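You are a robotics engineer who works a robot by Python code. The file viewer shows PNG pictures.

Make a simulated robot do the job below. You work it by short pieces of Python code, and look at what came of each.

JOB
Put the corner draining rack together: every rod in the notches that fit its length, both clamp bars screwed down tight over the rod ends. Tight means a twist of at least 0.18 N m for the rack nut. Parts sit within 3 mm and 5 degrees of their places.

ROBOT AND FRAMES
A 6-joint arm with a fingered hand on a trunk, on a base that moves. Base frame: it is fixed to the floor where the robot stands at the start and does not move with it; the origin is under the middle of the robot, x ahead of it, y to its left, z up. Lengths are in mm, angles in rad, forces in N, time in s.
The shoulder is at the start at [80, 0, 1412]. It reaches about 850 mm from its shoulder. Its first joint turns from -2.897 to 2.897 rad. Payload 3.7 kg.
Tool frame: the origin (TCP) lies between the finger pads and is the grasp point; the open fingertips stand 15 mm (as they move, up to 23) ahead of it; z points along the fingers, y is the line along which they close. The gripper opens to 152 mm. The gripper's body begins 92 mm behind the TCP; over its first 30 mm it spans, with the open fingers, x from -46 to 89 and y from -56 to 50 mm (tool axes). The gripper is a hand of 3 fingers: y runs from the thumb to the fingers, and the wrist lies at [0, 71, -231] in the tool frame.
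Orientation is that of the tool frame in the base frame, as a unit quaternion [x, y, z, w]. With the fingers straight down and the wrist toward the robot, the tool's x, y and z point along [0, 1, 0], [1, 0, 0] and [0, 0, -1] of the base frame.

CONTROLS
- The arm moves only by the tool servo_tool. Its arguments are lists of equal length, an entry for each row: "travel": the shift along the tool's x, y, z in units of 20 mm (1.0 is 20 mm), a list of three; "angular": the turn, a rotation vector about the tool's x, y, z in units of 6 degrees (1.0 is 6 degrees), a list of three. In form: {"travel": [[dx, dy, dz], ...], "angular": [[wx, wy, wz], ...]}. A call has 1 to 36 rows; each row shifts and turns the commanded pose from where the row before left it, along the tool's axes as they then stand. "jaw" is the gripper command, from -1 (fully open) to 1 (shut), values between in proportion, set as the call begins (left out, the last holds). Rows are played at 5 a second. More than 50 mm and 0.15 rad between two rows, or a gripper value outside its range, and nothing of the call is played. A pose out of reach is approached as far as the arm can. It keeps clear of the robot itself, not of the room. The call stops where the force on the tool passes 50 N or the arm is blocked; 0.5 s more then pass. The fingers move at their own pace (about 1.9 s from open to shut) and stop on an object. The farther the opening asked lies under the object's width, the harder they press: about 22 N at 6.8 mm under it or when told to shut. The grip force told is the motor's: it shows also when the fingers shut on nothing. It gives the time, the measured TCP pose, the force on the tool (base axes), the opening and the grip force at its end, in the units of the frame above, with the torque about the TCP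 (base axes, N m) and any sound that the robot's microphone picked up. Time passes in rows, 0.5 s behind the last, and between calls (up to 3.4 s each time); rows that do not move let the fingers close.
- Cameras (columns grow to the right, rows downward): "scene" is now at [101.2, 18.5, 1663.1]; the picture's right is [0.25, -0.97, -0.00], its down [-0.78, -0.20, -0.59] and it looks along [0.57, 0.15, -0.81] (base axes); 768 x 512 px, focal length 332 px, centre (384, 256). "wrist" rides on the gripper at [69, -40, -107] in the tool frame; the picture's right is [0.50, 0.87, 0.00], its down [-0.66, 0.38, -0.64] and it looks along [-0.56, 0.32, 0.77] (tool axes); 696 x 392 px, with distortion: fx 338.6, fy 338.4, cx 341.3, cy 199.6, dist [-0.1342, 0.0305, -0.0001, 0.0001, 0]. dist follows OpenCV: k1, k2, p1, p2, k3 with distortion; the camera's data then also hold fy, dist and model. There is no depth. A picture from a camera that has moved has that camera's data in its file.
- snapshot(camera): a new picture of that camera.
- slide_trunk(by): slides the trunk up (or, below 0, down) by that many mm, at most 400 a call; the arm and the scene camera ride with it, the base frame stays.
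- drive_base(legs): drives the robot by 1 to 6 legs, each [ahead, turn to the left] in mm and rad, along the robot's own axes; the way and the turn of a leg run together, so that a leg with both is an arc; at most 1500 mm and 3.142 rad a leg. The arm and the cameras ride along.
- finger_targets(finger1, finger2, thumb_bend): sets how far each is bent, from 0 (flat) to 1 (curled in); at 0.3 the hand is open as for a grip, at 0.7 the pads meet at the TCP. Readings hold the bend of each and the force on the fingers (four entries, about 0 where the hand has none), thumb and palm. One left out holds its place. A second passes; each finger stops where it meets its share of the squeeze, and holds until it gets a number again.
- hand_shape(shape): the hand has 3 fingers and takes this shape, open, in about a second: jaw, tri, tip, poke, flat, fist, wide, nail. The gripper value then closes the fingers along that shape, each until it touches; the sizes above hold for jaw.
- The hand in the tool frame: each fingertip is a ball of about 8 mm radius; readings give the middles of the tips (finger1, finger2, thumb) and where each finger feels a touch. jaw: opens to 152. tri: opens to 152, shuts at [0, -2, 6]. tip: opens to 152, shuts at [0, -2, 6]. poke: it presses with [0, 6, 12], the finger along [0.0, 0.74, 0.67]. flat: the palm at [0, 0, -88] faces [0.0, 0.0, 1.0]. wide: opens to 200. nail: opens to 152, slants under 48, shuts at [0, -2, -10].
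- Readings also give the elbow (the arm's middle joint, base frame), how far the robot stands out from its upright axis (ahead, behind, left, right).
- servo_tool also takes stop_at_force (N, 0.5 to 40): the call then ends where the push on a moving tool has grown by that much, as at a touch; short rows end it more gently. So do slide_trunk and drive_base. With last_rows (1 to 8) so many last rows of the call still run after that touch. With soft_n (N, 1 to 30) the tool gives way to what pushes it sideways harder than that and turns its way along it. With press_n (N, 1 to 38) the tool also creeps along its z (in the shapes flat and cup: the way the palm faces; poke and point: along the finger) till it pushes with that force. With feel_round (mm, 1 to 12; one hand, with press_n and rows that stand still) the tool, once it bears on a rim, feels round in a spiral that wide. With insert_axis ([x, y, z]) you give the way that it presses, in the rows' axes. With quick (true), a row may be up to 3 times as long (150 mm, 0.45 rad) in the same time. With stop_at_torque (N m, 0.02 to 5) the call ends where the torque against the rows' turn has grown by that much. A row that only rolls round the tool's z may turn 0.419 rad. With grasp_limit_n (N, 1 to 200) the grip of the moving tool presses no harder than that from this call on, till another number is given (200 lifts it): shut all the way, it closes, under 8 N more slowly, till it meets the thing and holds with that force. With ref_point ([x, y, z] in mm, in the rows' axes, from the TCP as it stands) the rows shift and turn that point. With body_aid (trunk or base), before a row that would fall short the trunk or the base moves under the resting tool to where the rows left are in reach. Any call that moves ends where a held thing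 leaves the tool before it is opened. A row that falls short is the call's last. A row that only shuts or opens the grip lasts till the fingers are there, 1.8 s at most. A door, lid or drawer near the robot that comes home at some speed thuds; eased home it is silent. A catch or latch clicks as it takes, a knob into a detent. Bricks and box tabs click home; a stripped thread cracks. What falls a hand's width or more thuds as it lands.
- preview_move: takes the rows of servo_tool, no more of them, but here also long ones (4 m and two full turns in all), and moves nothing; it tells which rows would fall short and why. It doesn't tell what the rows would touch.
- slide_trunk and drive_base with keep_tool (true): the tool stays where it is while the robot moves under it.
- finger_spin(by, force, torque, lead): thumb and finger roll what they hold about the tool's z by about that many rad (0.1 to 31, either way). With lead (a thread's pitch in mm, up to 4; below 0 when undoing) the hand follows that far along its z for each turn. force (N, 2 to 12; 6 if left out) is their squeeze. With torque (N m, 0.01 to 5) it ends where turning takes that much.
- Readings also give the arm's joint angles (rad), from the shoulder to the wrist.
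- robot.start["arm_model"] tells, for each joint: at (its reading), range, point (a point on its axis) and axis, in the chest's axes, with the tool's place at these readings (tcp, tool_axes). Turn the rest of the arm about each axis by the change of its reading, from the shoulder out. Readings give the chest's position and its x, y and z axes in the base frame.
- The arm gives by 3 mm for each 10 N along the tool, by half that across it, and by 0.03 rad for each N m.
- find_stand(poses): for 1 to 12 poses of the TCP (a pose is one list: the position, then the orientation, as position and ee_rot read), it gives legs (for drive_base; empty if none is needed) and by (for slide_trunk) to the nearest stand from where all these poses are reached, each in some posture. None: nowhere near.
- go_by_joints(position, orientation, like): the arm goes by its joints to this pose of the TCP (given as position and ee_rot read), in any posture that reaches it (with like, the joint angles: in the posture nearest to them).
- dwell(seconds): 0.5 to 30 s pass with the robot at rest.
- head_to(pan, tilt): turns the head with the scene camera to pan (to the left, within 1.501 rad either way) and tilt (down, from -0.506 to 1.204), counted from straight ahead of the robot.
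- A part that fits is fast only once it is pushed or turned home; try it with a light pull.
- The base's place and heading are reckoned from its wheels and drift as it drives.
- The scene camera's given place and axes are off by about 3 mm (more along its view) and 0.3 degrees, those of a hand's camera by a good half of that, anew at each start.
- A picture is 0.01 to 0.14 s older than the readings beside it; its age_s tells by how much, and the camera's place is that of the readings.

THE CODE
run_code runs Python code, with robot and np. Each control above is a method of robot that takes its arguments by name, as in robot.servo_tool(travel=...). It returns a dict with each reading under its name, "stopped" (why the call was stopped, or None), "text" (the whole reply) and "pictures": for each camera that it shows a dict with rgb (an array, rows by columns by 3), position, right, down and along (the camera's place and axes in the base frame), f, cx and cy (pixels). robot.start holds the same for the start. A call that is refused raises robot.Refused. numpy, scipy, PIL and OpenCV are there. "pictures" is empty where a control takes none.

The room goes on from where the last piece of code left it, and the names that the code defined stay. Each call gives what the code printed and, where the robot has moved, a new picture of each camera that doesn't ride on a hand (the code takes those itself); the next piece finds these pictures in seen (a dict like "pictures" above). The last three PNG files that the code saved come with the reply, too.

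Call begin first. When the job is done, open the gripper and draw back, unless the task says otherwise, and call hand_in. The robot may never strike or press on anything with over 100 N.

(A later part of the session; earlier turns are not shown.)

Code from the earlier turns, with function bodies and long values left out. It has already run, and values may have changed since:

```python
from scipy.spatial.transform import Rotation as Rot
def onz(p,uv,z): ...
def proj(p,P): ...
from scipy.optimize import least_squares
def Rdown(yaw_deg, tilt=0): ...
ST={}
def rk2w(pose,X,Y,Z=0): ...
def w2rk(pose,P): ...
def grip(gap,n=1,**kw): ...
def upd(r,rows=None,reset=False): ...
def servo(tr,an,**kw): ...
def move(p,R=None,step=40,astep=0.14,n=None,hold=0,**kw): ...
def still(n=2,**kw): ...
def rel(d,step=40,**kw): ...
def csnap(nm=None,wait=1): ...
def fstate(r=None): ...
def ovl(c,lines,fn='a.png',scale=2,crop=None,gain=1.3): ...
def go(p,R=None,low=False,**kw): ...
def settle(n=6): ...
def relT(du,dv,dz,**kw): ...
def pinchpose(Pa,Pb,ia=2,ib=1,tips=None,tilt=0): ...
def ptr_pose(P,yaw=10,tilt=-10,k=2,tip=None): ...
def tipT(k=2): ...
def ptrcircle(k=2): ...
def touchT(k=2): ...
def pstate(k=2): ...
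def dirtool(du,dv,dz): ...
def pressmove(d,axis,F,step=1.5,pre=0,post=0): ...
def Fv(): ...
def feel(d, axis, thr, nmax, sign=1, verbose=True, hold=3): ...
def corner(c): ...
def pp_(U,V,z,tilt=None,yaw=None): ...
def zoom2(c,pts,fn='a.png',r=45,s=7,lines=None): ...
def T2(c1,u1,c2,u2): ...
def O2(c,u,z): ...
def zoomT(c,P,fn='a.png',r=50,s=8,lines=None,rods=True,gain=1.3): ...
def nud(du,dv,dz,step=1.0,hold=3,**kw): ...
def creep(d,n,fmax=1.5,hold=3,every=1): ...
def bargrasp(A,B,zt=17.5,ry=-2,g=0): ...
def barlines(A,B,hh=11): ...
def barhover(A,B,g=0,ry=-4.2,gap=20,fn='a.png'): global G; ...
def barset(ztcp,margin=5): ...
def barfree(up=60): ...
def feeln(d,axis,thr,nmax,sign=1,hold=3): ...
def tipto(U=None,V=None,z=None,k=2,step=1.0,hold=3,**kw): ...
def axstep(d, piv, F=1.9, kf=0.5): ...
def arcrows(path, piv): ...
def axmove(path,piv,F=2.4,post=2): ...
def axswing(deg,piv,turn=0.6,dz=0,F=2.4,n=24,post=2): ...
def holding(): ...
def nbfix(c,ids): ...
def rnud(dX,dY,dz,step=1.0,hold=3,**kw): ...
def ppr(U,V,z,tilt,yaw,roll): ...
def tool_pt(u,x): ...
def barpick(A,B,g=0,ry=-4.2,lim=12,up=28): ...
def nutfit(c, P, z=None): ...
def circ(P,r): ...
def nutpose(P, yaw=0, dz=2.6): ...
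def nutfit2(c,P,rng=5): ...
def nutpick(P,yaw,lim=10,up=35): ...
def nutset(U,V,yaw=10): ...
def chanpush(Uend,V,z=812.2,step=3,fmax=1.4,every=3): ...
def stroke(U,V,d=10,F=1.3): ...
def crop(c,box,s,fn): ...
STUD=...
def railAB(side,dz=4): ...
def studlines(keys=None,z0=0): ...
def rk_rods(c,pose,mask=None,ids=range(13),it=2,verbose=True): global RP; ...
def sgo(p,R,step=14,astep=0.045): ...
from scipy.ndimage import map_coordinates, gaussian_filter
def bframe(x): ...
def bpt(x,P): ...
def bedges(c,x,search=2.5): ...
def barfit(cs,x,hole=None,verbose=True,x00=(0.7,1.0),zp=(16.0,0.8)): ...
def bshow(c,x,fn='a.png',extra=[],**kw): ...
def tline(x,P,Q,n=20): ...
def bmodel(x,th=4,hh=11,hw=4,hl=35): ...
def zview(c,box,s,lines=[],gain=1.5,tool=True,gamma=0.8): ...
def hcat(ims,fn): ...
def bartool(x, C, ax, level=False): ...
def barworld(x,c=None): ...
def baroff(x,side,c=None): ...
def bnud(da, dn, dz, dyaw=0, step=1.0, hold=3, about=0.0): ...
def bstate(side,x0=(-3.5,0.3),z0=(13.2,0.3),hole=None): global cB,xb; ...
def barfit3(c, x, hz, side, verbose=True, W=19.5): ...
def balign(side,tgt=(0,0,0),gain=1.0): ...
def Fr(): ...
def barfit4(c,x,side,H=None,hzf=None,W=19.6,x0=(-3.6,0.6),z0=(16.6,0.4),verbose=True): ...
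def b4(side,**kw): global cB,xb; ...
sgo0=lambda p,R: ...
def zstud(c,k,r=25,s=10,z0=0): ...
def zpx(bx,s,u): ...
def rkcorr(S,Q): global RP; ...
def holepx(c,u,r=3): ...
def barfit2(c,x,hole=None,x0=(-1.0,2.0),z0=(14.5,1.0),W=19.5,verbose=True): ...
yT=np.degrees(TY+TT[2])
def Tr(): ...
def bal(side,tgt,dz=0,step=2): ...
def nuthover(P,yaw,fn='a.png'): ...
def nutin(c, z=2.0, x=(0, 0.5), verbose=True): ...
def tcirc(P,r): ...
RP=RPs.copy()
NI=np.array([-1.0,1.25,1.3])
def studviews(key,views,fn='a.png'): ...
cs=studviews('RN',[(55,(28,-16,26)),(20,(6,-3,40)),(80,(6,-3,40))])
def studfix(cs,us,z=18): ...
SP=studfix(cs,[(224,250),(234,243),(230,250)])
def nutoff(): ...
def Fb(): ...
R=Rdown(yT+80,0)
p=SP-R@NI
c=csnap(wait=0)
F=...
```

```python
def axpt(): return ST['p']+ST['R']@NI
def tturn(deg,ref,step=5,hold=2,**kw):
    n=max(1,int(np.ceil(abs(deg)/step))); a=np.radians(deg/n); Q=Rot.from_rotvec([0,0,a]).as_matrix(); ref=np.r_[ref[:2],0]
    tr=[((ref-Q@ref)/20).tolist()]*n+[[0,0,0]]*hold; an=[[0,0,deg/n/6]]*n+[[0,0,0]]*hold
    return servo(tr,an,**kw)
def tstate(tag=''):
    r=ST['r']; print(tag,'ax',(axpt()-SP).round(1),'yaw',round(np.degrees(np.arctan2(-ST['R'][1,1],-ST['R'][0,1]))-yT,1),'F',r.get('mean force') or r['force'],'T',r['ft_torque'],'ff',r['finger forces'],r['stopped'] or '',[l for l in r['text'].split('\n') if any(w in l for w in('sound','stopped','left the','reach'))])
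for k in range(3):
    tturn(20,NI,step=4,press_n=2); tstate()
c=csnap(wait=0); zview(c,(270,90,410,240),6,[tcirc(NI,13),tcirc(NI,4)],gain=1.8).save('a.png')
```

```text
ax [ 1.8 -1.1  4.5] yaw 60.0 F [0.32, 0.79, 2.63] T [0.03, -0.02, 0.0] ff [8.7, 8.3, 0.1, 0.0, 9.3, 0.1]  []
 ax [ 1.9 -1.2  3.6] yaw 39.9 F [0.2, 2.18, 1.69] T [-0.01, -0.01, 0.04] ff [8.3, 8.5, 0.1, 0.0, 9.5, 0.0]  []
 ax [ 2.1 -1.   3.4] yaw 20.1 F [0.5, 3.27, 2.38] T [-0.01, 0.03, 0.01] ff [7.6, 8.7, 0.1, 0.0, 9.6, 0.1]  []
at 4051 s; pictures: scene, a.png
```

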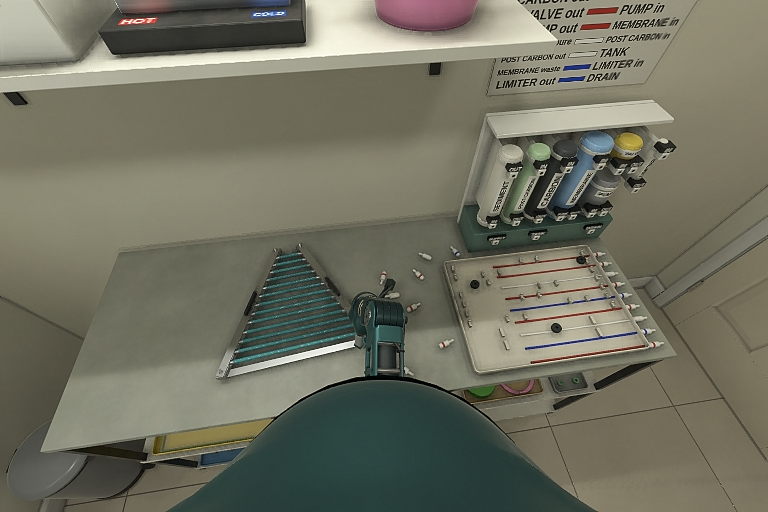

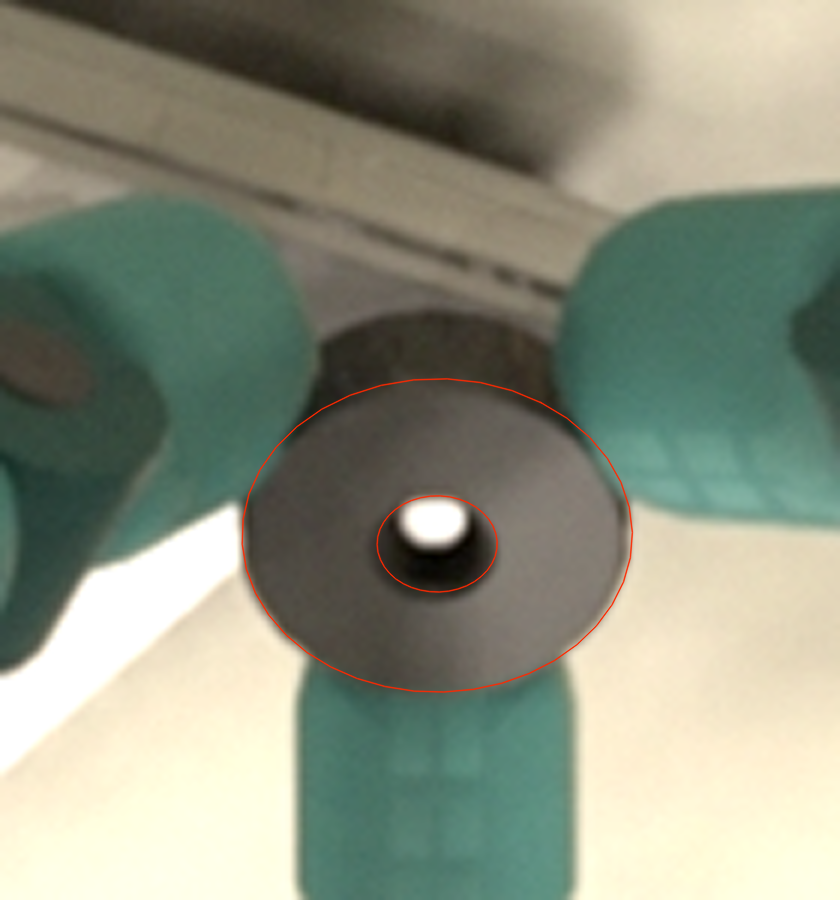

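```python
for k in range(4):
    F=Fb(); rel([0.2*F[0],0.2*F[1],0.6],hold=3); tstate()
    if Fb()[2]<-1.2: break
if Fb()[2]<-1.2: rel([0,0,-0.6],hold=3); tstate()
```

```text
ax [ 1.7 -0.4  3.8] yaw 20.0 F [1.02, 1.76, 0.96] T [0.01, 0.02, 0.0] ff [7.5, 7.8, 0.0, 0.0, 8.8, 0.0]  []
 ax [ 2.  -0.2  4.3] yaw 20.0 F [0.23, 0.59, -1.56] T [-0.01, 0.04, -0.02] ff [7.9, 7.9, 0.1, 0.0, 8.5, 0.1]  []
 ax [ 2.  -0.2  3.7] yaw 20.0 F [-0.32, 0.73, -1.42] T [0.04, 0.01, 0.02] ff [7.9, 8.0, 0.0, 0.0, 8.5, 0.0]  []
at 4055 s; pictures: scene
```

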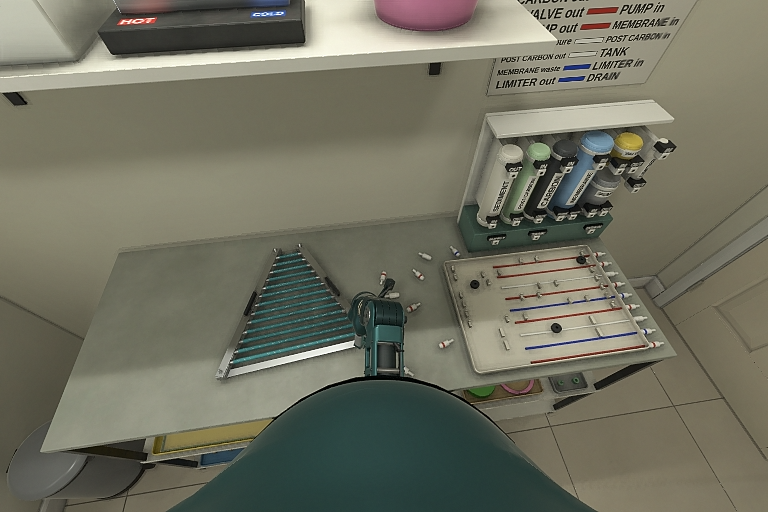

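```python
def nopen(gap=34):
    still(3,grasp_limit_n=2); grip(gap); still(1)
def yawnow(): return np.degrees(np.arctan2(-ST['R'][1,1],-ST['R'][0,1]))-yT
def tipsoff():
    t=np.array(ST['r']['fingertips'])[:,:2]; e=np.array([[0.866,0.5],[-0.866,0.5],[0,-1]]); r=(t*e).sum(1); return 2/3*(r@e)
ZN=ST['p'][2]-1.3-0.3   # nut top
AX=SP[:2]+[1.2,-0.3]
nopen(); fstate()
obs=[]
for yw in (20,50,85):
    move(np.r_[AX,ZN+2.5],Rdown(yT+yw,0),astep=0.15,hold=3); c=csnap(wait=0); q=nutin(c,ST['p'][2]-ZN); P=ST['p']+ST['R']@q; obs.append((c,P)); print(yw,(P-SP).round(2),Fb())
Ms=np.zeros((3,3)); b=np.zeros(3)
for c,Q in obs:
    d=Q-c['position']; d/=np.linalg.norm(d); M=np.eye(3)-np.outer(d,d); Ms+=M; b+=M@c['position']
print((np.linalg.solve(Ms,b)-SP).round(2))
```

```text
z 850.5 F [-0.36, -0.59, 0.33] T [-0.04, 0.0, 0.02] gap 33.2 ff 0.0 [0.0, 0.0, 0.0, 0.0, 0.0, 0.1] [[21.7, 13.2, 5.3], [-21.9, 11.6, 6.0], [-0.1, -25.2, 5.8]] None  []
nut in hand [-3.4   2.    2.64] 16.8
20 [-2.22  2.11  3.4 ] [-0.21 -0.36  0.02]
nut in hand [-3.5   0.5   2.47] 22.3
50 [-3.27 -0.34  3.38] [ 0.06  0.28 -0.16]
nut in hand [-3.4   3.    2.03] 16.0
85 [-2.51 -2.71  3.39] [-0.3   0.36  0.41]
[ 1.32 -0.42  9.27]
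at 4062 s; pictures: scene
```

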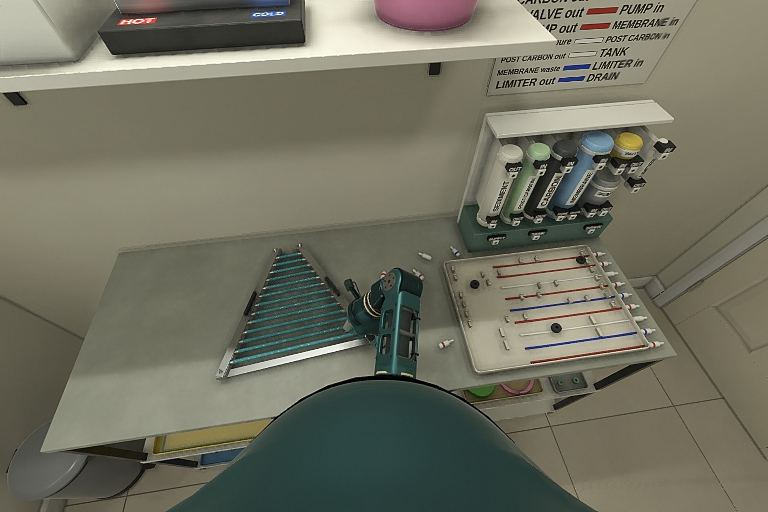

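```python
def rimfit(c,P,r=12.8,it=3):
    # nut top centre (base frame, z fixed) from the silhouette on the side away from the camera
    P=np.array(P,float); im=np.dstack([gaussian_filter(c['rgb'][...,k].astype(float),0.6) for k in range(3)])
    a0=np.arctan2(*(P-c['position'])[[1,0]])
    for search in (3,1.5,1)[:it]:
        D=[];b=[]
        for a in a0+np.radians(np.arange(-100,101,8)):
            e=np.array([np.cos(a),np.sin(a),0]); s=np.arange(-search-0.5,search+0.51,0.1); u=proj(c,P+np.outer(r+s,e))
            pr=np.stack([map_coordinates(im[...,k],u[:,::-1].T,order=1) for k in range(3)],1); g=np.linalg.norm(pr[6:]-pr[:-6],axis=1); k=np.argmax(g)
            if g[k]>8 and 0<k<len(g)-1: D.append([e[0],e[1],1]); b.append(s[3+k])
        D=np.array(D);b=np.array(b); x=least_squares(lambda x:np.r_[(D@x-b)/0.15,x[2]/0.2],np.zeros(3),loss='soft_l1').x; P[:2]+=x[:2]
    return P,r+x[2],len(b)
def tri(obs):
    Ms=np.zeros((3,3)); b=np.zeros(3)
    for c,Q in obs:
        d=Q-c['position']; d/=np.linalg.norm(d); M=np.eye(3)-np.outer(d,d); Ms+=M; b+=M@c['position']
    return np.linalg.solve(Ms,b)
o2=[]
for c,_ in obs:
    P,r_,n=rimfit(c,np.r_[AX,ZN]); o2.append((c,P)); print((P-SP).round(2),round(r_,2),n)
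print((tri(o2)-SP).round(2))
hcat([zview(c,(285,115,400,225),4,[circ(P,12.8)],gain=1.8,tool=False) for c,P in o2],'a.png')
```

```text
[0.71 0.34 3.4 ] 13.02 25
[ 0.23 -0.77  3.4 ] 12.99 25
[ 0.52 -1.32  3.4 ] 13.0 25
[ 1.85 -0.62  5.49]
at 4062 s; pictures: a.png
```

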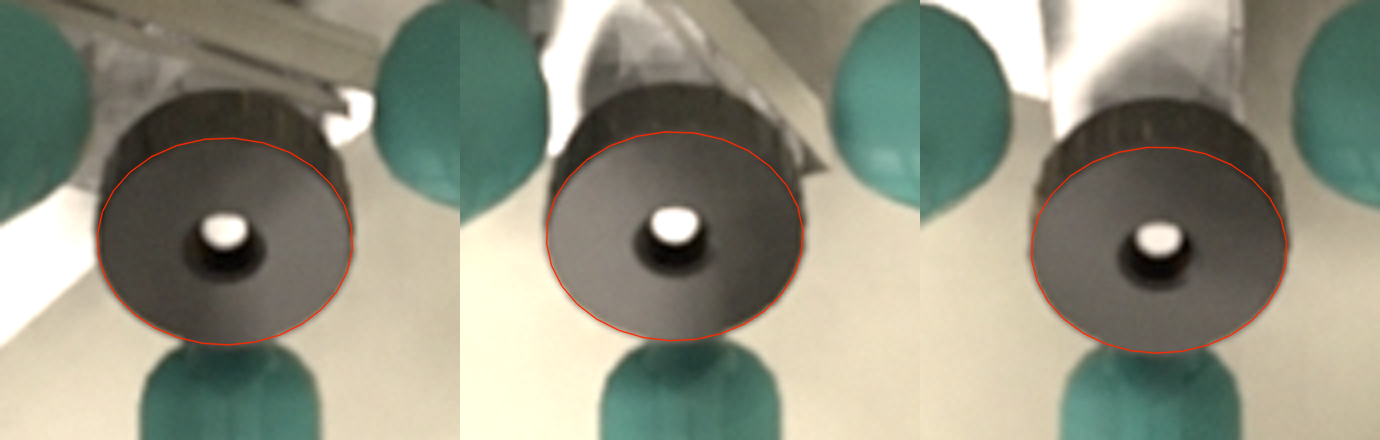

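```python
NS=dict(AX=SP[:2]+[1.6,-0.6],top=SP[2]+5.3,turned=60.,y0=85,y1=15,pitch=1.0)
def nstroke(lim=10,tq=0.1,step=5,dz=1.2,look=False,null=1,verbose=True):
    N=NS
    if ST['r']['finger_force']>1: nopen(32)
    move(np.r_[N['AX'],N['top']+dz],Rdown(yT+N['y0'],0),astep=0.15,hold=1)
    if look:
        still(2); c=csnap(wait=0); P,r_,n=rimfit(c,np.r_[N['AX'],N['top']]); d=(P-c['position'])[:2]; h=c['position'][2]-N['top']
        e=(P[:2]-N['AX']); al=e@d/np.linalg.norm(d); print('   look: off',e.round(2),'height change if on axis',round(al*h/np.linalg.norm(d),2),'r',round(r_,2)); N['c']=c
    still(6,jaw=1,grasp_limit_n=lim); still(2); F0=Fb()
    for k in range(null):
        F=Fb()
        if np.linalg.norm(F)>1.5: rel(0.25*F,hold=2)
    o=tipsoff(); ref=(ST['R'].T@(np.r_[N['AX'],ST['p'][2]]-ST['p']))
    deg=N['y0']-N['y1']; n=int(np.ceil(deg/step)); a=np.radians(deg/n); Q=Rot.from_rotvec([0,0,a]).as_matrix(); ref[2]=0
    ya=yawnow(); tr=[((ref-Q@ref+[0,0,N['pitch']*deg/360/n])/20).tolist()]*n+[[0,0,0]]*2; an=[[0,0,deg/n/6]]*n+[[0,0,0]]*2
    r=servo(tr,an,stop_at_torque=tq); d=ya-yawnow(); N['turned']+=d; N['top']-=N['pitch']*d/360
    st=[l for l in r['text'].split('\n') if any(w in l for w in('sound','stopped','left the','reach'))]
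    if verbose: print('turned',round(d),round(N['turned']),'F0',F0.round(1),'F',Fb().round(1),'Tz',r['ft_torque'],'ff',np.array(r['finger forces'])[[0,1,4]],'off',o.round(1),r['stopped'] or '',st)
    return d<deg-4 or bool(st) or bool(r['stopped'])
for k in range(5):
    if nstroke(look=k in(0,4)): break
```

```text
look: off [-0.1   0.47] height change if on axis -0.22 r 12.83
turned 70 130 F0 [-0.6 -0.2  0.3] F [-2.7 -0.1 -0.3] Tz [0.03, 0.06, 0.05] ff [8.1 9.2 7.7] off [-0.8 -1.1]  []
turned 70 199 F0 [ 0.4  0.4 -0. ] F [-0.4  0.1  0.1] Tz [-0.02, 0.04, 0.02] ff [6.5 5.9 6.1] off [-1.5 -1.2]  []
turned 70 269 F0 [-0.1 -0.5  0.1] F [ 0.6 -1.2 -0.3] Tz [-0.04, -0.01, 0.04] ff [8.8 7.6 9.1] off [-0.3 -1.8]  []
turned 70 340 F0 [-1.2  0.3 -0. ] F [-2.7  0.2 -0. ] Tz [0.05, 0.03, 0.03] ff [8.  9.2 7.9] off [ 0.1 -0.3]  []
   look: off [-0.66 -0.71] height change if on axis 1.29 r 12.91
turned 70 409 F0 [-0.   0.4 -0.3] F [-0.4  1.   0.2] Tz [-0.03, 0.01, 0.01] ff [8.7 9.8 9.7] off [-0.1  0.2]  []
at 4116 s; pictures: scene
```

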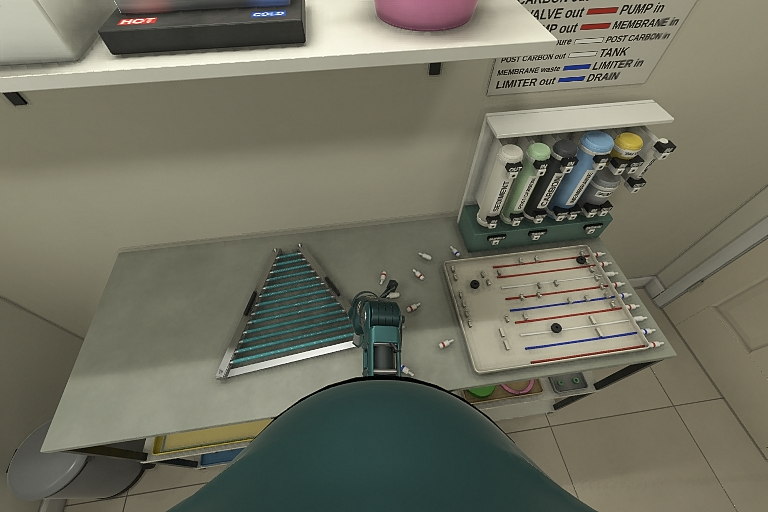

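```python
c4=NS['c']
for k in range(6):
    if nstroke(look=k in(5,)): break
c5=NS['c']
hcat([zview(c,(310,140,375,205),7,[],gain=1.6,tool=False) for c in (o2[2][0],c4,c5)],'a.png')
```

```text
turned 70 479 F0 [-0.1  0.9 -0.1] F [-0.5  3.1  0.1] Tz [0.02, 0.01, 0.03] ff [ 7.8 10.1  9.6] off [-0.2  0.5]  []
turned 70 549 F0 [-0.1  1.4  0.1] F [ 0.5  0.2 -0.1] Tz [0.05, -0.02, 0.05] ff [ 8.1  7.8 10.2] off [-0.3 -1.5]  []
turned 70 619 F0 [0.2 0.  0.1] F [-2.2  2.1 -0.2] Tz [0.0, 0.01, 0.04] ff [8.  9.3 8.3] off [0.5 0.9]  []
turned 70 689 F0 [-0.3  1.   0. ] F [0.1 0.3 0. ] Tz [-0.05, -0.01, 0.07] ff [5.  6.1 6.7] off [-0.7  0.2]  []
turned 70 759 F0 [-0.2  1.8  0. ] F [-2.9 -0.  -0.3] Tz [-0.02, 0.04, -0.02] ff [9.9 9.7 9.2] off [ 0.3 -1.2]  []
   look: off [1.19 1.08] height change if on axis -2.11 r 12.66
turned 70 829 F0 [-0.2 -0.4 -0.4] F [-2.3  1.2 -0.1] Tz [0.04, 0.05, 0.05] ff [7.2 8.8 7.9] off [0.3 0. ]  []
at 4185 s; pictures: scene, a.png
```

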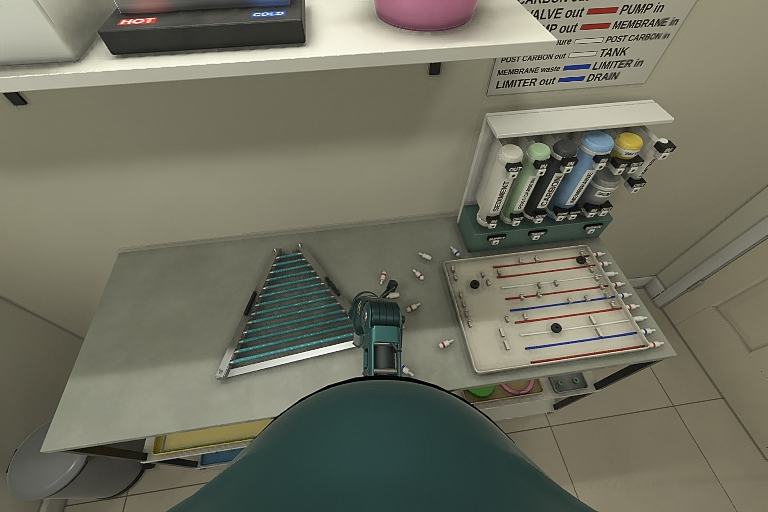

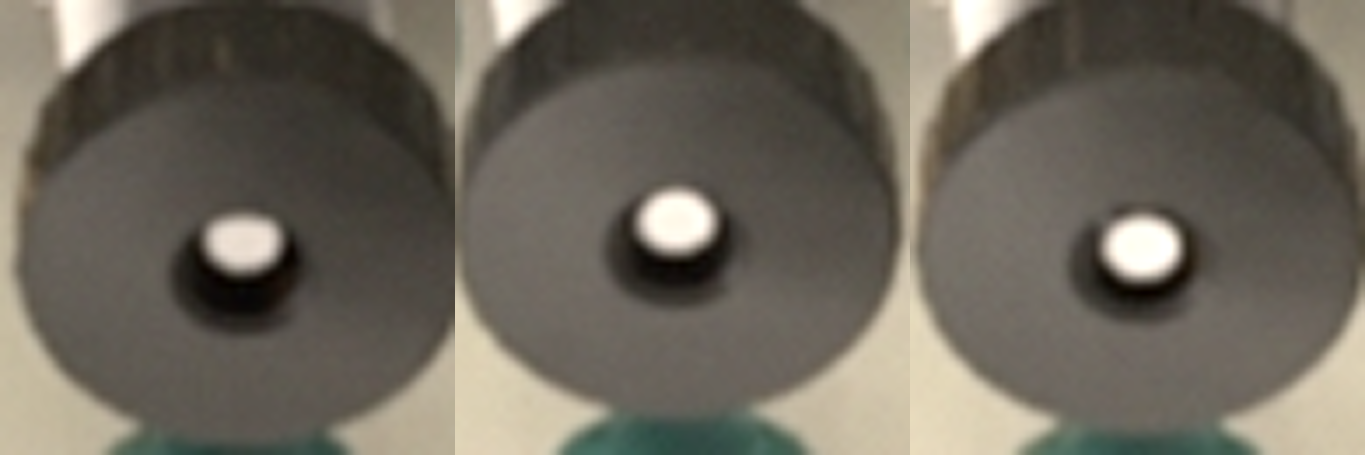

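```python
for k in range(10):
    if nstroke(): break
print(ST['r']['text'])
```

```text
turned 70 899 F0 [ 0.2  0.2 -0.1] F [-0.9 -0.4  0.1] Tz [-0.02, 0.01, 0.01] ff [8.4 9.2 9.4] off [ 0.3 -0.3]  []
turned 70 968 F0 [-0.5  0.3 -0.1] F [-0.  -0.5  0.1] Tz [-0.01, 0.0, 0.01] ff [ 8.5  8.4 10. ] off [ 0.2 -0.6]  []
turned 70 1039 F0 [ 0.   0.5 -0.2] F [-0.7  2.9 -0.1] Tz [0.09, 0.03, 0.02] ff [ 8.9 10.4  9.4] off [-0.2  0.3]  []
turned 70 1109 F0 [-0.8 -1.4 -0.2] F [ 1.2 -0.1 -0.1] Tz [0.02, 0.0, 0.02] ff [8.9 7.4 9. ] off [1.2 0.1]  []
turned 70 1179 F0 [-0.3 -1.  -0.1] F [-2.9 -0.3  0.1] Tz [0.02, 0.01, 0.02] ff [8.2 9.5 6.5] off [-0.2 -0.1]  []
turned 17 1195 F0 [-0.   0.8 -0.2] F [-3.3  2.8  0.4] Tz [0.08, 0.04, 0.12] ff [ 9.   8.2 12.8] off [-1.4  0.5] stopped in row 5: the torque grew by the amount asked; the commanded pose is now the measured one ['stopped in row 5: the torque grew by the amount asked; the commanded pose is now the measured one']
clock: 4252.1
position: [342.3, 408.7, 847.7]
ee_rot: [0.991, -0.131, -0.004, -0.001]
force: [-3.3, 2.8, 0.4]
ft_torque: [0.08, 0.04, 0.12]
finger_gap: 20.0
finger_force: 10.1
shape: tip
bend: [0.65, 0.65, 0.65]
finger forces: [9.0, 8.2, 0.1, 0.0, 12.8, 0.0]
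fingertips: [[16.2, 8.9, 5.9], [-16.0, 9.6, 6.5], [-0.1, -17.9, 6.0]]
touch: [[11.0, 6.3, 6.0], [-9.9, 6.1, 5.9], [0.8, -15.1, 8.6]]
joint angles: [0.105, 0.122, 0.0, 1.585, 0.693, -1.593, 1.77]
elbow: [64.2, 373.0, 1077.6]
joints allow a turn about the tool's z of: [1.047, -0.698]
trunk travel left (down, up): [-772.0, 68.0]
robot x, y, heading: [-93.0, 382.5, -0.018]
stands out: [540.0, 268.0, 304.0, 304.0]
chest position: [-92.1, 384.7, 1411.3]
chest axes: [[0.9998, -0.0203, -0.0003], [0.0203, 0.9998, -0.0003], [0.0003, 0.0002, 1.0]]
head pan, tilt: [0.0, 0.949]
stops so far: 2
stopped in row 5: the torque grew by the amount asked; the commanded pose is now the measured one
at 4252 s; pictures: scene
```

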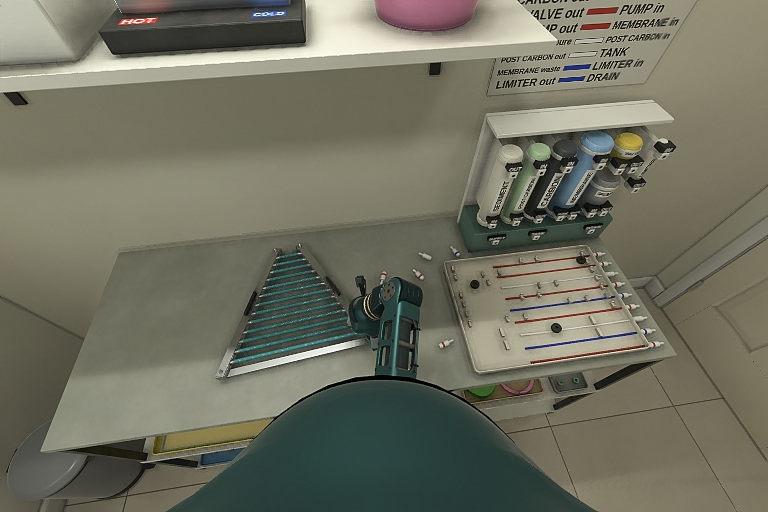

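```python
def Tz(n=3):
    v=[]
    for k in range(n):
        r=upd(robot.dwell(seconds=0.5)); T=np.array(r['ft_torque']); F=np.array(r.get('mean force') or r['force']); d=np.r_[NS['AX'],0]-ST['p']*[1,1,0]
        v.append(T[2]-np.cross(d,F)[2]/1000)
    return float(np.mean(v))
def ngrip(lim,yw=None,dz=3.2):
    N=NS
    if ST['r']['finger_force']>1: nopen(32)
    move(np.r_[N['AX'],N['top']+dz],Rdown(yT+(N['y0'] if yw is None else yw),0),astep=0.15,hold=2)
    still(6,jaw=1,grasp_limit_n=lim); still(2)
    for k in range(2):
        F=Fb()
        if np.linalg.norm(F)>1.5: rel(0.25*F,hold=2)
    fstate()
def nstep(deg,n=3):
    ref=(ST['R'].T@(np.r_[NS['AX'],ST['p'][2]]-ST['p'])); r=tturn(deg,ref,step=1.5,hold=2); F=Fb(); t=Tz(n)
    print('yaw',round(yawnow(),1),'Tz',round(t,3),'F',F.round(1),'ff',np.array(ST['r']['finger forces'])[[0,1,4]],[l for l in r['text'].split('\n') if 'sound' in l]); return t
ngrip(16); print(Tz())
for k in range(8):
    t=nstep(2)
    if t>0.2: break
fstate()
```

```text
z 850.4 F [0.34, 0.05, 0.2] T [-0.03, 0.0, 0.03] gap 23.4 ff 12.1 [9.8, 9.0, 0.0, 0.1, 9.7, 0.0] [[15.9, 8.8, 5.7], [-15.9, 8.8, 5.1], [0.2, -17.9, 4.7]] [[10.7, 6.9, 5.6], [-11.0, 5.2, 4.4], [1.2, -11.7, 5.1]]  []
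0.029462125221820085
yaw 83.2 Tz 0.029 F [ 1.2 -0.4  0.1] ff [11.7 11.5 12.1] []
yaw 81.3 Tz 0.035 F [ 0.5  0.  -0.1] ff [14.1 12.6 13.4] []
yaw 79.3 Tz 0.064 F [ 0.2 -0.2 -0.1] ff [13.9 13.7 13.9] []
yaw 77.4 Tz 0.037 F [ 0.2 -0.2  0. ] ff [14.3 13.8 13.9] []
yaw 75.2 Tz 0.038 F [-0.6 -2.1  0.1] ff [14.8 14.4 13.1] []
yaw 73.4 Tz 0.022 F [ 1.2 -0.1  0. ] ff [14.9 12.9 14. ] []
yaw 71.0 Tz 0.045 F [ 1.7 -0.  -0.3] ff [15.1 12.9 14.2] []
yaw 69.1 Tz 0.055 F [2.4 0.1 0.2] ff [15.5 12.9 14.4] []
z 850.3 F [2.48, -0.61, 0.26] T [-0.02, 0.0, 0.06] gap 22.1 ff 16.0 [15.5, 12.9, 0.0, 0.0, 14.4, 0.1] [[15.9, 8.8, 5.7], [-14.4, 9.5, 5.0], [-0.6, -18.1, 6.0]] [[12.2, 6.7, 6.6], [-11.3, 6.6, 5.9], [1.1, -11.8, 6.1]]  []
at 4283 s; pictures: scene
```

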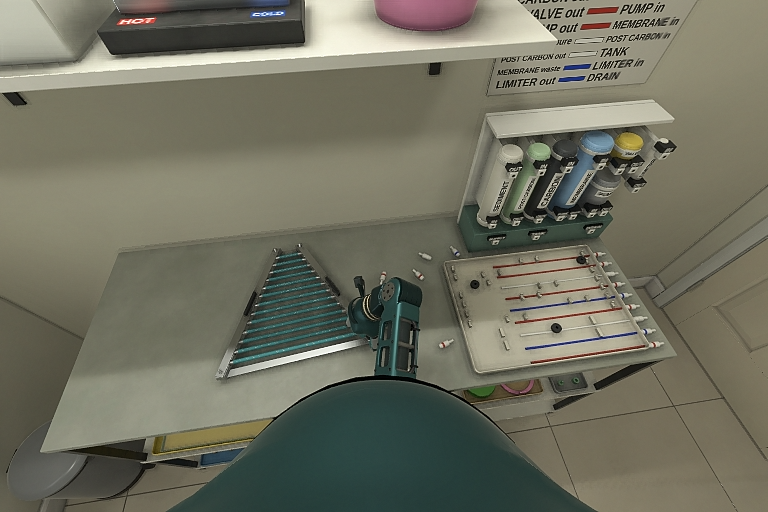

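```python
NS['turned']+=16; NS['zmin']=849.5
for k in range(12):
    if nstroke(dz=max(1.2,NS['zmin']-NS['top']),look=(k==0)): break
fstate(); print(NS['top'])
zview(NS['c'],(290,110,400,215),7,[],gain=1.6,tool=False).save('a.png')
```

```text
look: off [0.28 0.42] height change if on axis -0.65 r 12.76
turned 70 1282 F0 [ 0.7 -0.6 -0. ] F [-3.1 -0.3 -0.3] Tz [-0.01, 0.03, 0.02] ff [10.   9.1  8.5] off [-0.1 -0.8]  []
turned 70 1352 F0 [ 0.3  1.6 -0. ] F [-0.6 -3.  -0.2] Tz [-0.01, 0.02, 0.05] ff [10.6  8.   8.6] off [ 0.4 -0.2]  []
turned 70 1422 F0 [-0.3 -0.3 -0. ] F [-0.2 -0.  -0.1] Tz [-0.04, -0.01, 0.04] ff [5.3 6.3 5.7] off [-0.8 -0.2]  []
turned 70 1492 F0 [-0.2 -0.3  0.3] F [-3.4  2.4  0.2] Tz [0.02, 0.03, 0.05] ff [ 8.  10.5  8.2] off [-0.3  0.4]  []
turned 48 1540 F0 [ 0.3 -0.2 -0.2] F [0.1 3.  0.2] Tz [0.02, 0.0, 0.07] ff [8.5 8.8 9.5] off [-0.8 -1.8] stopped in row 11: the torque grew by the amount asked; the commanded pose is now the measured one ['stopped in row 11: the torque grew by the amount asked; the commanded pose is now the measured one']
z 848.1 F [0.1, 3.0, 0.2] T [0.02, 0.0, 0.07] gap 22.3 ff 10.3 [8.5, 8.8, 0.1, 0.0, 9.5, 0.0] [[13.8, 7.9, 5.4], [-15.8, 8.9, 4.8], [-0.6, -20.2, 6.2]] [[10.0, 6.0, 6.6], [-10.5, 5.6, 5.3], [0.3, -14.1, 5.6]] stopped in row 11: the torque grew by the amount asked; the commanded pose is now the measured one ['stopped in row 11: the torque grew by the amount asked; the commanded pose is now the measured one']
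846.1051149867719
at 4339 s; pictures: scene, a.png
```

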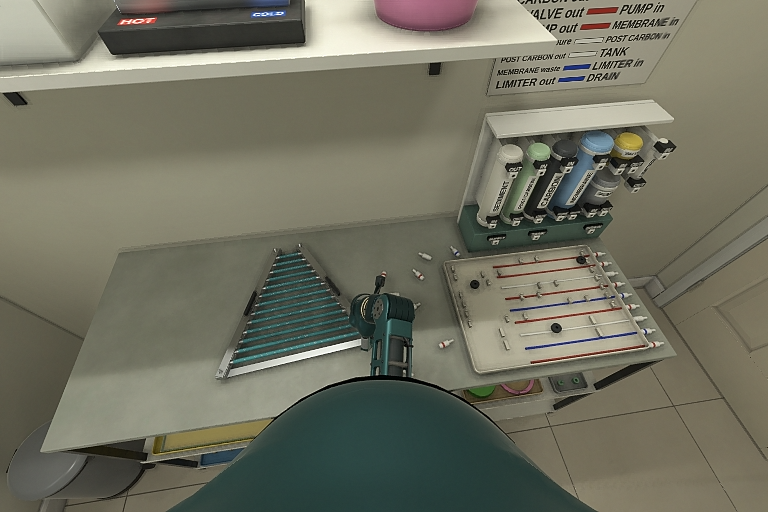

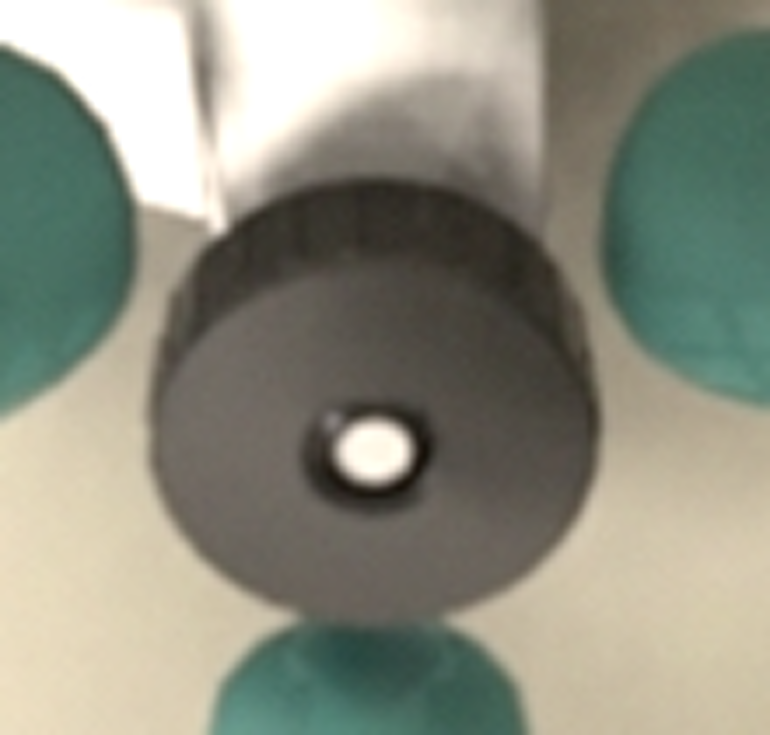

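```python
ngrip(16,dz=850-NS['top']); print(Tz())
for k in range(14):
    t=nstep(3,n=2)
    if t>0.2: break
fstate()
```

```text
z 848.6 F [-0.3, 0.56, 0.43] T [0.04, -0.01, 0.05] gap 21.1 ff 16.0 [14.2, 14.3, 0.0, 0.0, 15.6, 0.0] [[15.6, 9.1, 5.6], [-15.4, 8.8, 5.5], [0.2, -18.3, 6.2]] [[11.4, 7.3, 6.6], [-11.1, 6.2, 6.6], [-0.1, -13.0, 6.2]]  []
0.0463318050106695
yaw 82.1 Tz 0.009 F [ 1.3 -0.1 -0.1] ff [15.  14.1 15.5] []
yaw 79.1 Tz 0.023 F [1.5 0.1 0.2] ff [15.4 13.1 14.5] []
yaw 76.1 Tz 0.058 F [1.6 0.  0.3] ff [15.5 13.  14.4] []
yaw 73.2 Tz 0.095 F [0.8 0.  0.4] ff [14.3 13.9 14.1] []
yaw 70.3 Tz 0.093 F [ 0.9  0.1 -0.3] ff [15.3 13.7 14.8] []
yaw 67.4 Tz 0.108 F [ 2.4  0.1 -0.1] ff [15.7 13.4 15.2] []
yaw 64.3 Tz 0.125 F [ 0.5 -0.   0.6] ff [15.1 14.4 15.1] []
yaw 61.3 Tz 0.135 F [-0.1  0.  -0.1] ff [15.  15.1 15.6] []
yaw 58.3 Tz 0.131 F [ 2.1  1.4 -0.1] ff [14.8 13.4 16.4] []
yaw 55.3 Tz 0.136 F [0.  0.1 0. ] ff [15.3 15.  15.2] []
yaw 52.3 Tz 0.15 F [-0.2  0.2  0.1] ff [15.  14.9 15.4] []
yaw 49.4 Tz 0.145 F [-0.1  0.3  0.2] ff [15.3 15.1 15.8] []
yaw 46.3 Tz 0.161 F [-0.   2.7 -0.3] ff [14.1 15.1 16.4] []
yaw 43.3 Tz 0.162 F [-0.2  2.7 -0.1] ff [13.9 15.4 16.2] []
z 847.6 F [-0.23, 2.36, 0.38] T [0.05, -0.02, 0.17] gap 21.4 ff 15.4 [13.9, 15.4, 0.1, 0.1, 16.2, 0.1] [[14.8, 8.5, 5.2], [-15.1, 9.0, 6.5], [0.2, -18.3, 6.2]] [[11.4, 5.8, 4.9], [-10.8, 5.7, 6.1], [0.1, -12.8, 5.8]]  []
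at 4378 s; pictures: scene
```

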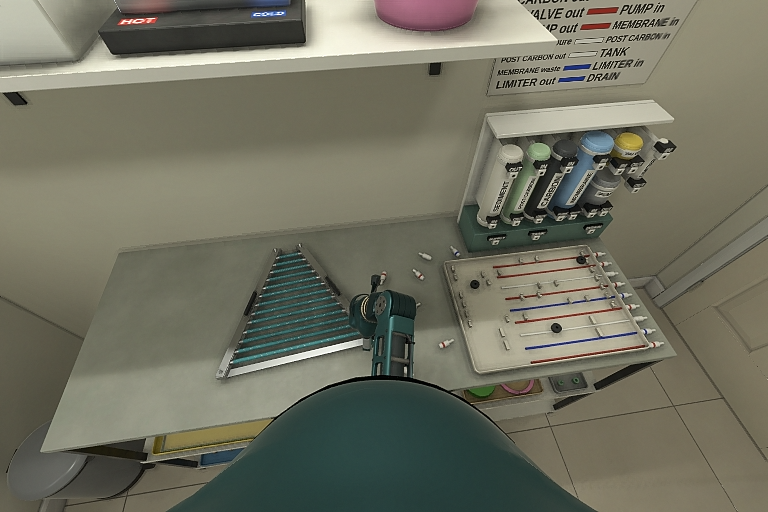

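```python
ngrip(20,dz=851-NS['top']); print(Tz())
ts=[]
for k in range(20):
    t=nstep(3.5,n=2); ts.append(t)
    if len(ts)>1 and (ts[-1]+ts[-2])/2>0.255: break
fstate(); print(Tz(6))
```

```text
z 858.1 F [0.02, 0.35, 2.71] T [-0.02, -0.01, -0.06] gap 19.8 ff 20.1 [16.7, 17.5, 0.0, 0.0, 19.2, 0.0] [[12.3, 7.0, 3.9], [-11.6, 6.7, 4.4], [-0.6, -12.5, 3.9]] [[10.8, 5.2, 11.0], [-10.1, 6.6, 12.4], [-1.4, -13.9, 11.6]]  []
-0.0833630272621203
yaw 81.5 Tz 0.15 F [-0.5 -0.2  2.3] ff [16.1 15.7 16.6] []
yaw 78.0 Tz 0.08 F [-0.7 -0.1  2.6] ff [15.3 14.9 15.2] []
yaw 74.7 Tz 0.125 F [-0.3  0.1  5.2] ff [16.1 15.6 16. ] []
yaw 71.1 Tz 0.165 F [-0.4  0.1  4.8] ff [15.9 15.9 16.5] []
yaw 67.7 Tz 0.14 F [-0.4  0.2  2.5] ff [15.8 15.1 16.7] []
yaw 64.1 Tz 0.2 F [ 0.2 -0.2  2.8] ff [15.7 15.3 16.2] []
yaw 60.8 Tz 0.205 F [-0.2  0.1  5.2] ff [16.  16.2 16.3] []
yaw 57.2 Tz 0.225 F [-0.1 -0.4  5.3] ff [16.7 15.8 16.2] []
yaw 53.6 Tz 0.215 F [-0.  -0.3  2.8] ff [16.9 15.6 15. ] []
yaw 50.2 Tz 0.24 F [-0.3 -0.4  5.3] ff [16.7 16.2 15.8] []
yaw 46.5 Tz 0.265 F [ 0.2 -0.4  4.4] ff [16.5 15.9 16.3] []
yaw 43.1 Tz 0.26 F [-0.4  0.4  5.4] ff [16.4 16.2 16. ] []
z 857.8 F [-0.16, 0.14, 5.09] T [-0.03, 0.01, 0.28] gap 19.9 ff 19.8 [16.4, 16.2, 0.0, 0.0, 16.0, 0.1] [[11.9, 7.5, 3.5], [-11.6, 6.7, 4.4], [-0.6, -12.5, 3.9]] [[10.0, 7.5, 12.2], [-12.4, 3.3, 13.1], [-0.6, -14.5, 12.6]]  []
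0.22981090533925055
at 4416 s; pictures: scene
```

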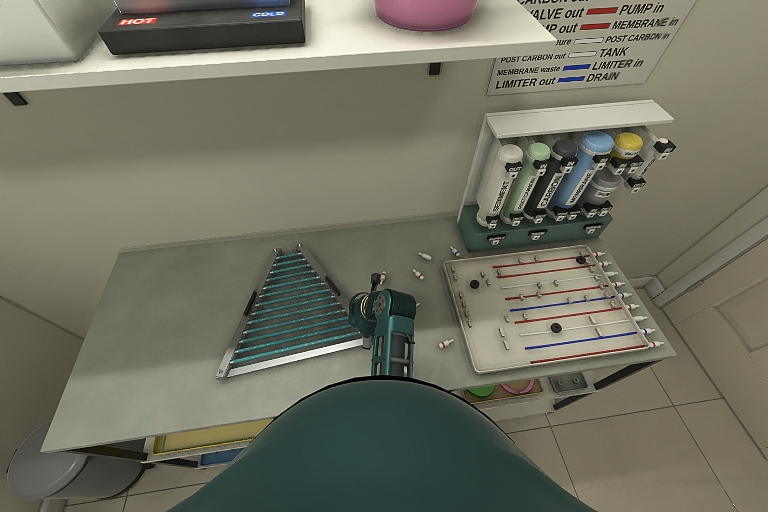

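```python
def ngrip(lim,z,yw=None):
    N=NS
    if ST['r']['finger_force']>1: nopen(33)
    move(np.r_[N['AX'],max(z,ST['p'][2])],Rdown(yT+(N['y0'] if yw is None else yw),0),astep=0.15,hold=1)
    for k in range(3):
        e=np.r_[N['AX'],z]-ST['p']
        if np.abs(e).max()<0.4: break
        rel(e,step=3,hold=3)
    still(6,jaw=1,grasp_limit_n=lim); still(4)
    for k in range(2):
        F=Fb()*[1,1,0]
        if np.linalg.norm(F)>1.5: rel(0.25*F,hold=2)
    fstate()
def ntighten(T=0.28,deg=3,n=16):
    ts=[]
    for k in range(n):
        t=nstep(deg,n=2); ts.append(t)
        if len(ts)>1 and (ts[-1]+ts[-2])/2>T: break
        if yawnow()<NS['y1']: break
    fstate(); return ts
ngrip(17,848.4); print(Tz()); ts=ntighten(0.27,2.5)
```

```text
z 848.0 F [-0.81, 1.13, -0.08] T [0.02, 0.01, -0.14] gap 22.7 ff 16.8 [13.7, 14.9, 0.0, 0.0, 15.3, 0.0] [[16.2, 9.1, 5.2], [-14.6, 8.7, 5.3], [0.2, -18.6, 5.9]] [[12.1, 5.6, 5.1], [-9.7, 7.4, 4.4], [-1.8, -13.8, 5.9]]  []
-0.0990381473765148
yaw 82.5 Tz -0.003 F [-2.4 -0.1 -0. ] ff [12.9 15.1 14.6] []
yaw 80.0 Tz 0.056 F [-1.5  0.1  0.2] ff [13.7 14.8 14.6] []
yaw 77.5 Tz 0.102 F [-1.5  1.7 -0.1] ff [14.  15.1 15.6] []
yaw 75.1 Tz 0.098 F [-2.7  0.8  0.2] ff [12.8 15.6 14.8] []
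yaw 72.6 Tz 0.088 F [-2.5  0.3  0. ] ff [13.  15.6 15.1] []
yaw 70.1 Tz 0.157 F [-1.5  1.1 -0.3] ff [13.7 14.9 15.2] []
yaw 67.7 Tz 0.193 F [-0.5  1.7 -1.6] ff [13.7 15.1 16.1] []
yaw 65.2 Tz 0.258 F [-2.4  0.2  0. ] ff [14.  17.1 15.6] []
yaw 62.8 Tz 0.271 F [-0.7  1.5  0.2] ff [14.5 15.9 16.9] []
yaw 60.4 Tz 0.161 F [-1.1  0.8  0.1] ff [14.1 15.4 15.4] []
yaw 57.7 Tz 0.162 F [-2.   2.1  0.5] ff [13.6 15.7 16.4] []
yaw 55.1 Tz 0.142 F [-2.7  0.2 -0.5] ff [13.7 15.6 15.2] []
yaw 52.7 Tz 0.147 F [-1.9  2.2 -1.1] ff [13.1 15.  16.1] []
yaw 50.3 Tz 0.162 F [-1.8  2.3 -0.9] ff [13.8 15.9 16.4] []
yaw 47.8 Tz 0.206 F [-1.   2.   0.2] ff [14.1 16.  16.5] []
yaw 45.3 Tz 0.162 F [-2.3  2.8 -0.3] ff [13.5 16.4 16.2] []
z 849.4 F [-2.04, 2.79, 0.21] T [0.03, 0.0, 0.16] gap 22.6 ff 17.3 [13.5, 16.4, 0.0, 0.0, 16.2, 0.0] [[16.1, 8.5, 5.0], [-15.1, 9.7, 4.6], [0.1, -18.2, 6.2]] [[11.3, 7.4, 5.1], [-10.6, 5.5, 5.6], [1.1, -12.7, 6.4]]  []
at 4466 s; pictures: scene
```

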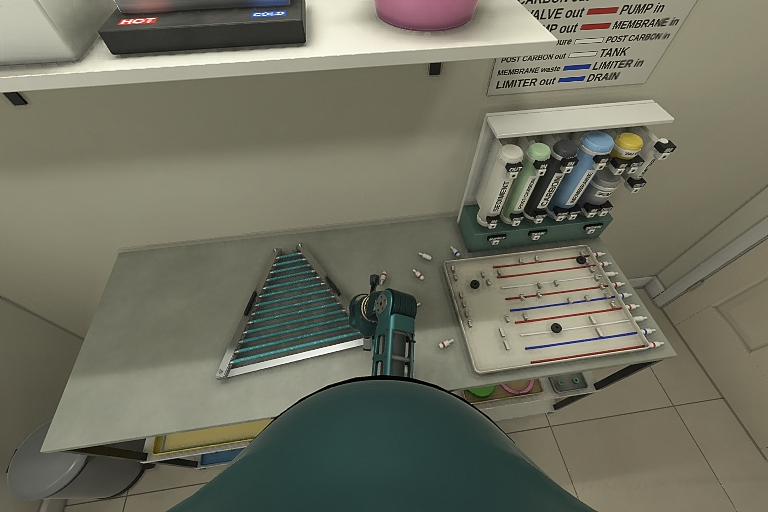

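```python
SOUNDS=[]
_upd=upd
def upd(r,rows=None,reset=False):
    for l in r.get('text','').split('\n'):
        if any(w in l.lower() for w in('sound','crack','click','thud','heard')): SOUNDS.append((r.get('clock'),l)); print('SOUND',l)
    return _upd(r,rows,reset)
ca=csnap(wait=0)
still(5,grasp_limit_n=9); fstate()
for k in range(4): nstep(3,n=2)
cb=csnap(wait=0)
hcat([zview(c,(295,120,390,215),7,[],gain=3.0,tool=False) for c in (ca,cb)],'a.png')
```

```text
z 849.5 F [-2.23, 2.48, 0.09] T [0.03, 0.07, 0.08] gap 23.2 ff 9.1 [6.0, 9.0, 0.0, 0.0, 8.7, 0.0] [[16.1, 8.5, 5.0], [-16.0, 8.9, 5.6], [0.1, -18.2, 6.2]] [[10.7, 6.8, 5.1], [-9.9, 6.4, 5.5], [0.1, -13.5, 5.5]]  []
yaw 42.2 Tz 0.167 F [-2.2  1.6 -0.1] ff [5.8 8.8 8.4] []
yaw 39.3 Tz 0.157 F [-3.1  2.1 -1.7] ff [5.7 9.2 9.1] []
yaw 36.3 Tz 0.167 F [-2.4  1.6 -2.5] ff [5.8 8.9 8.5] []
yaw 33.2 Tz 0.151 F [-2.4  1.9 -1.9] ff [7.  8.9 8. ] []
at 4476 s; pictures: scene, a.png
```

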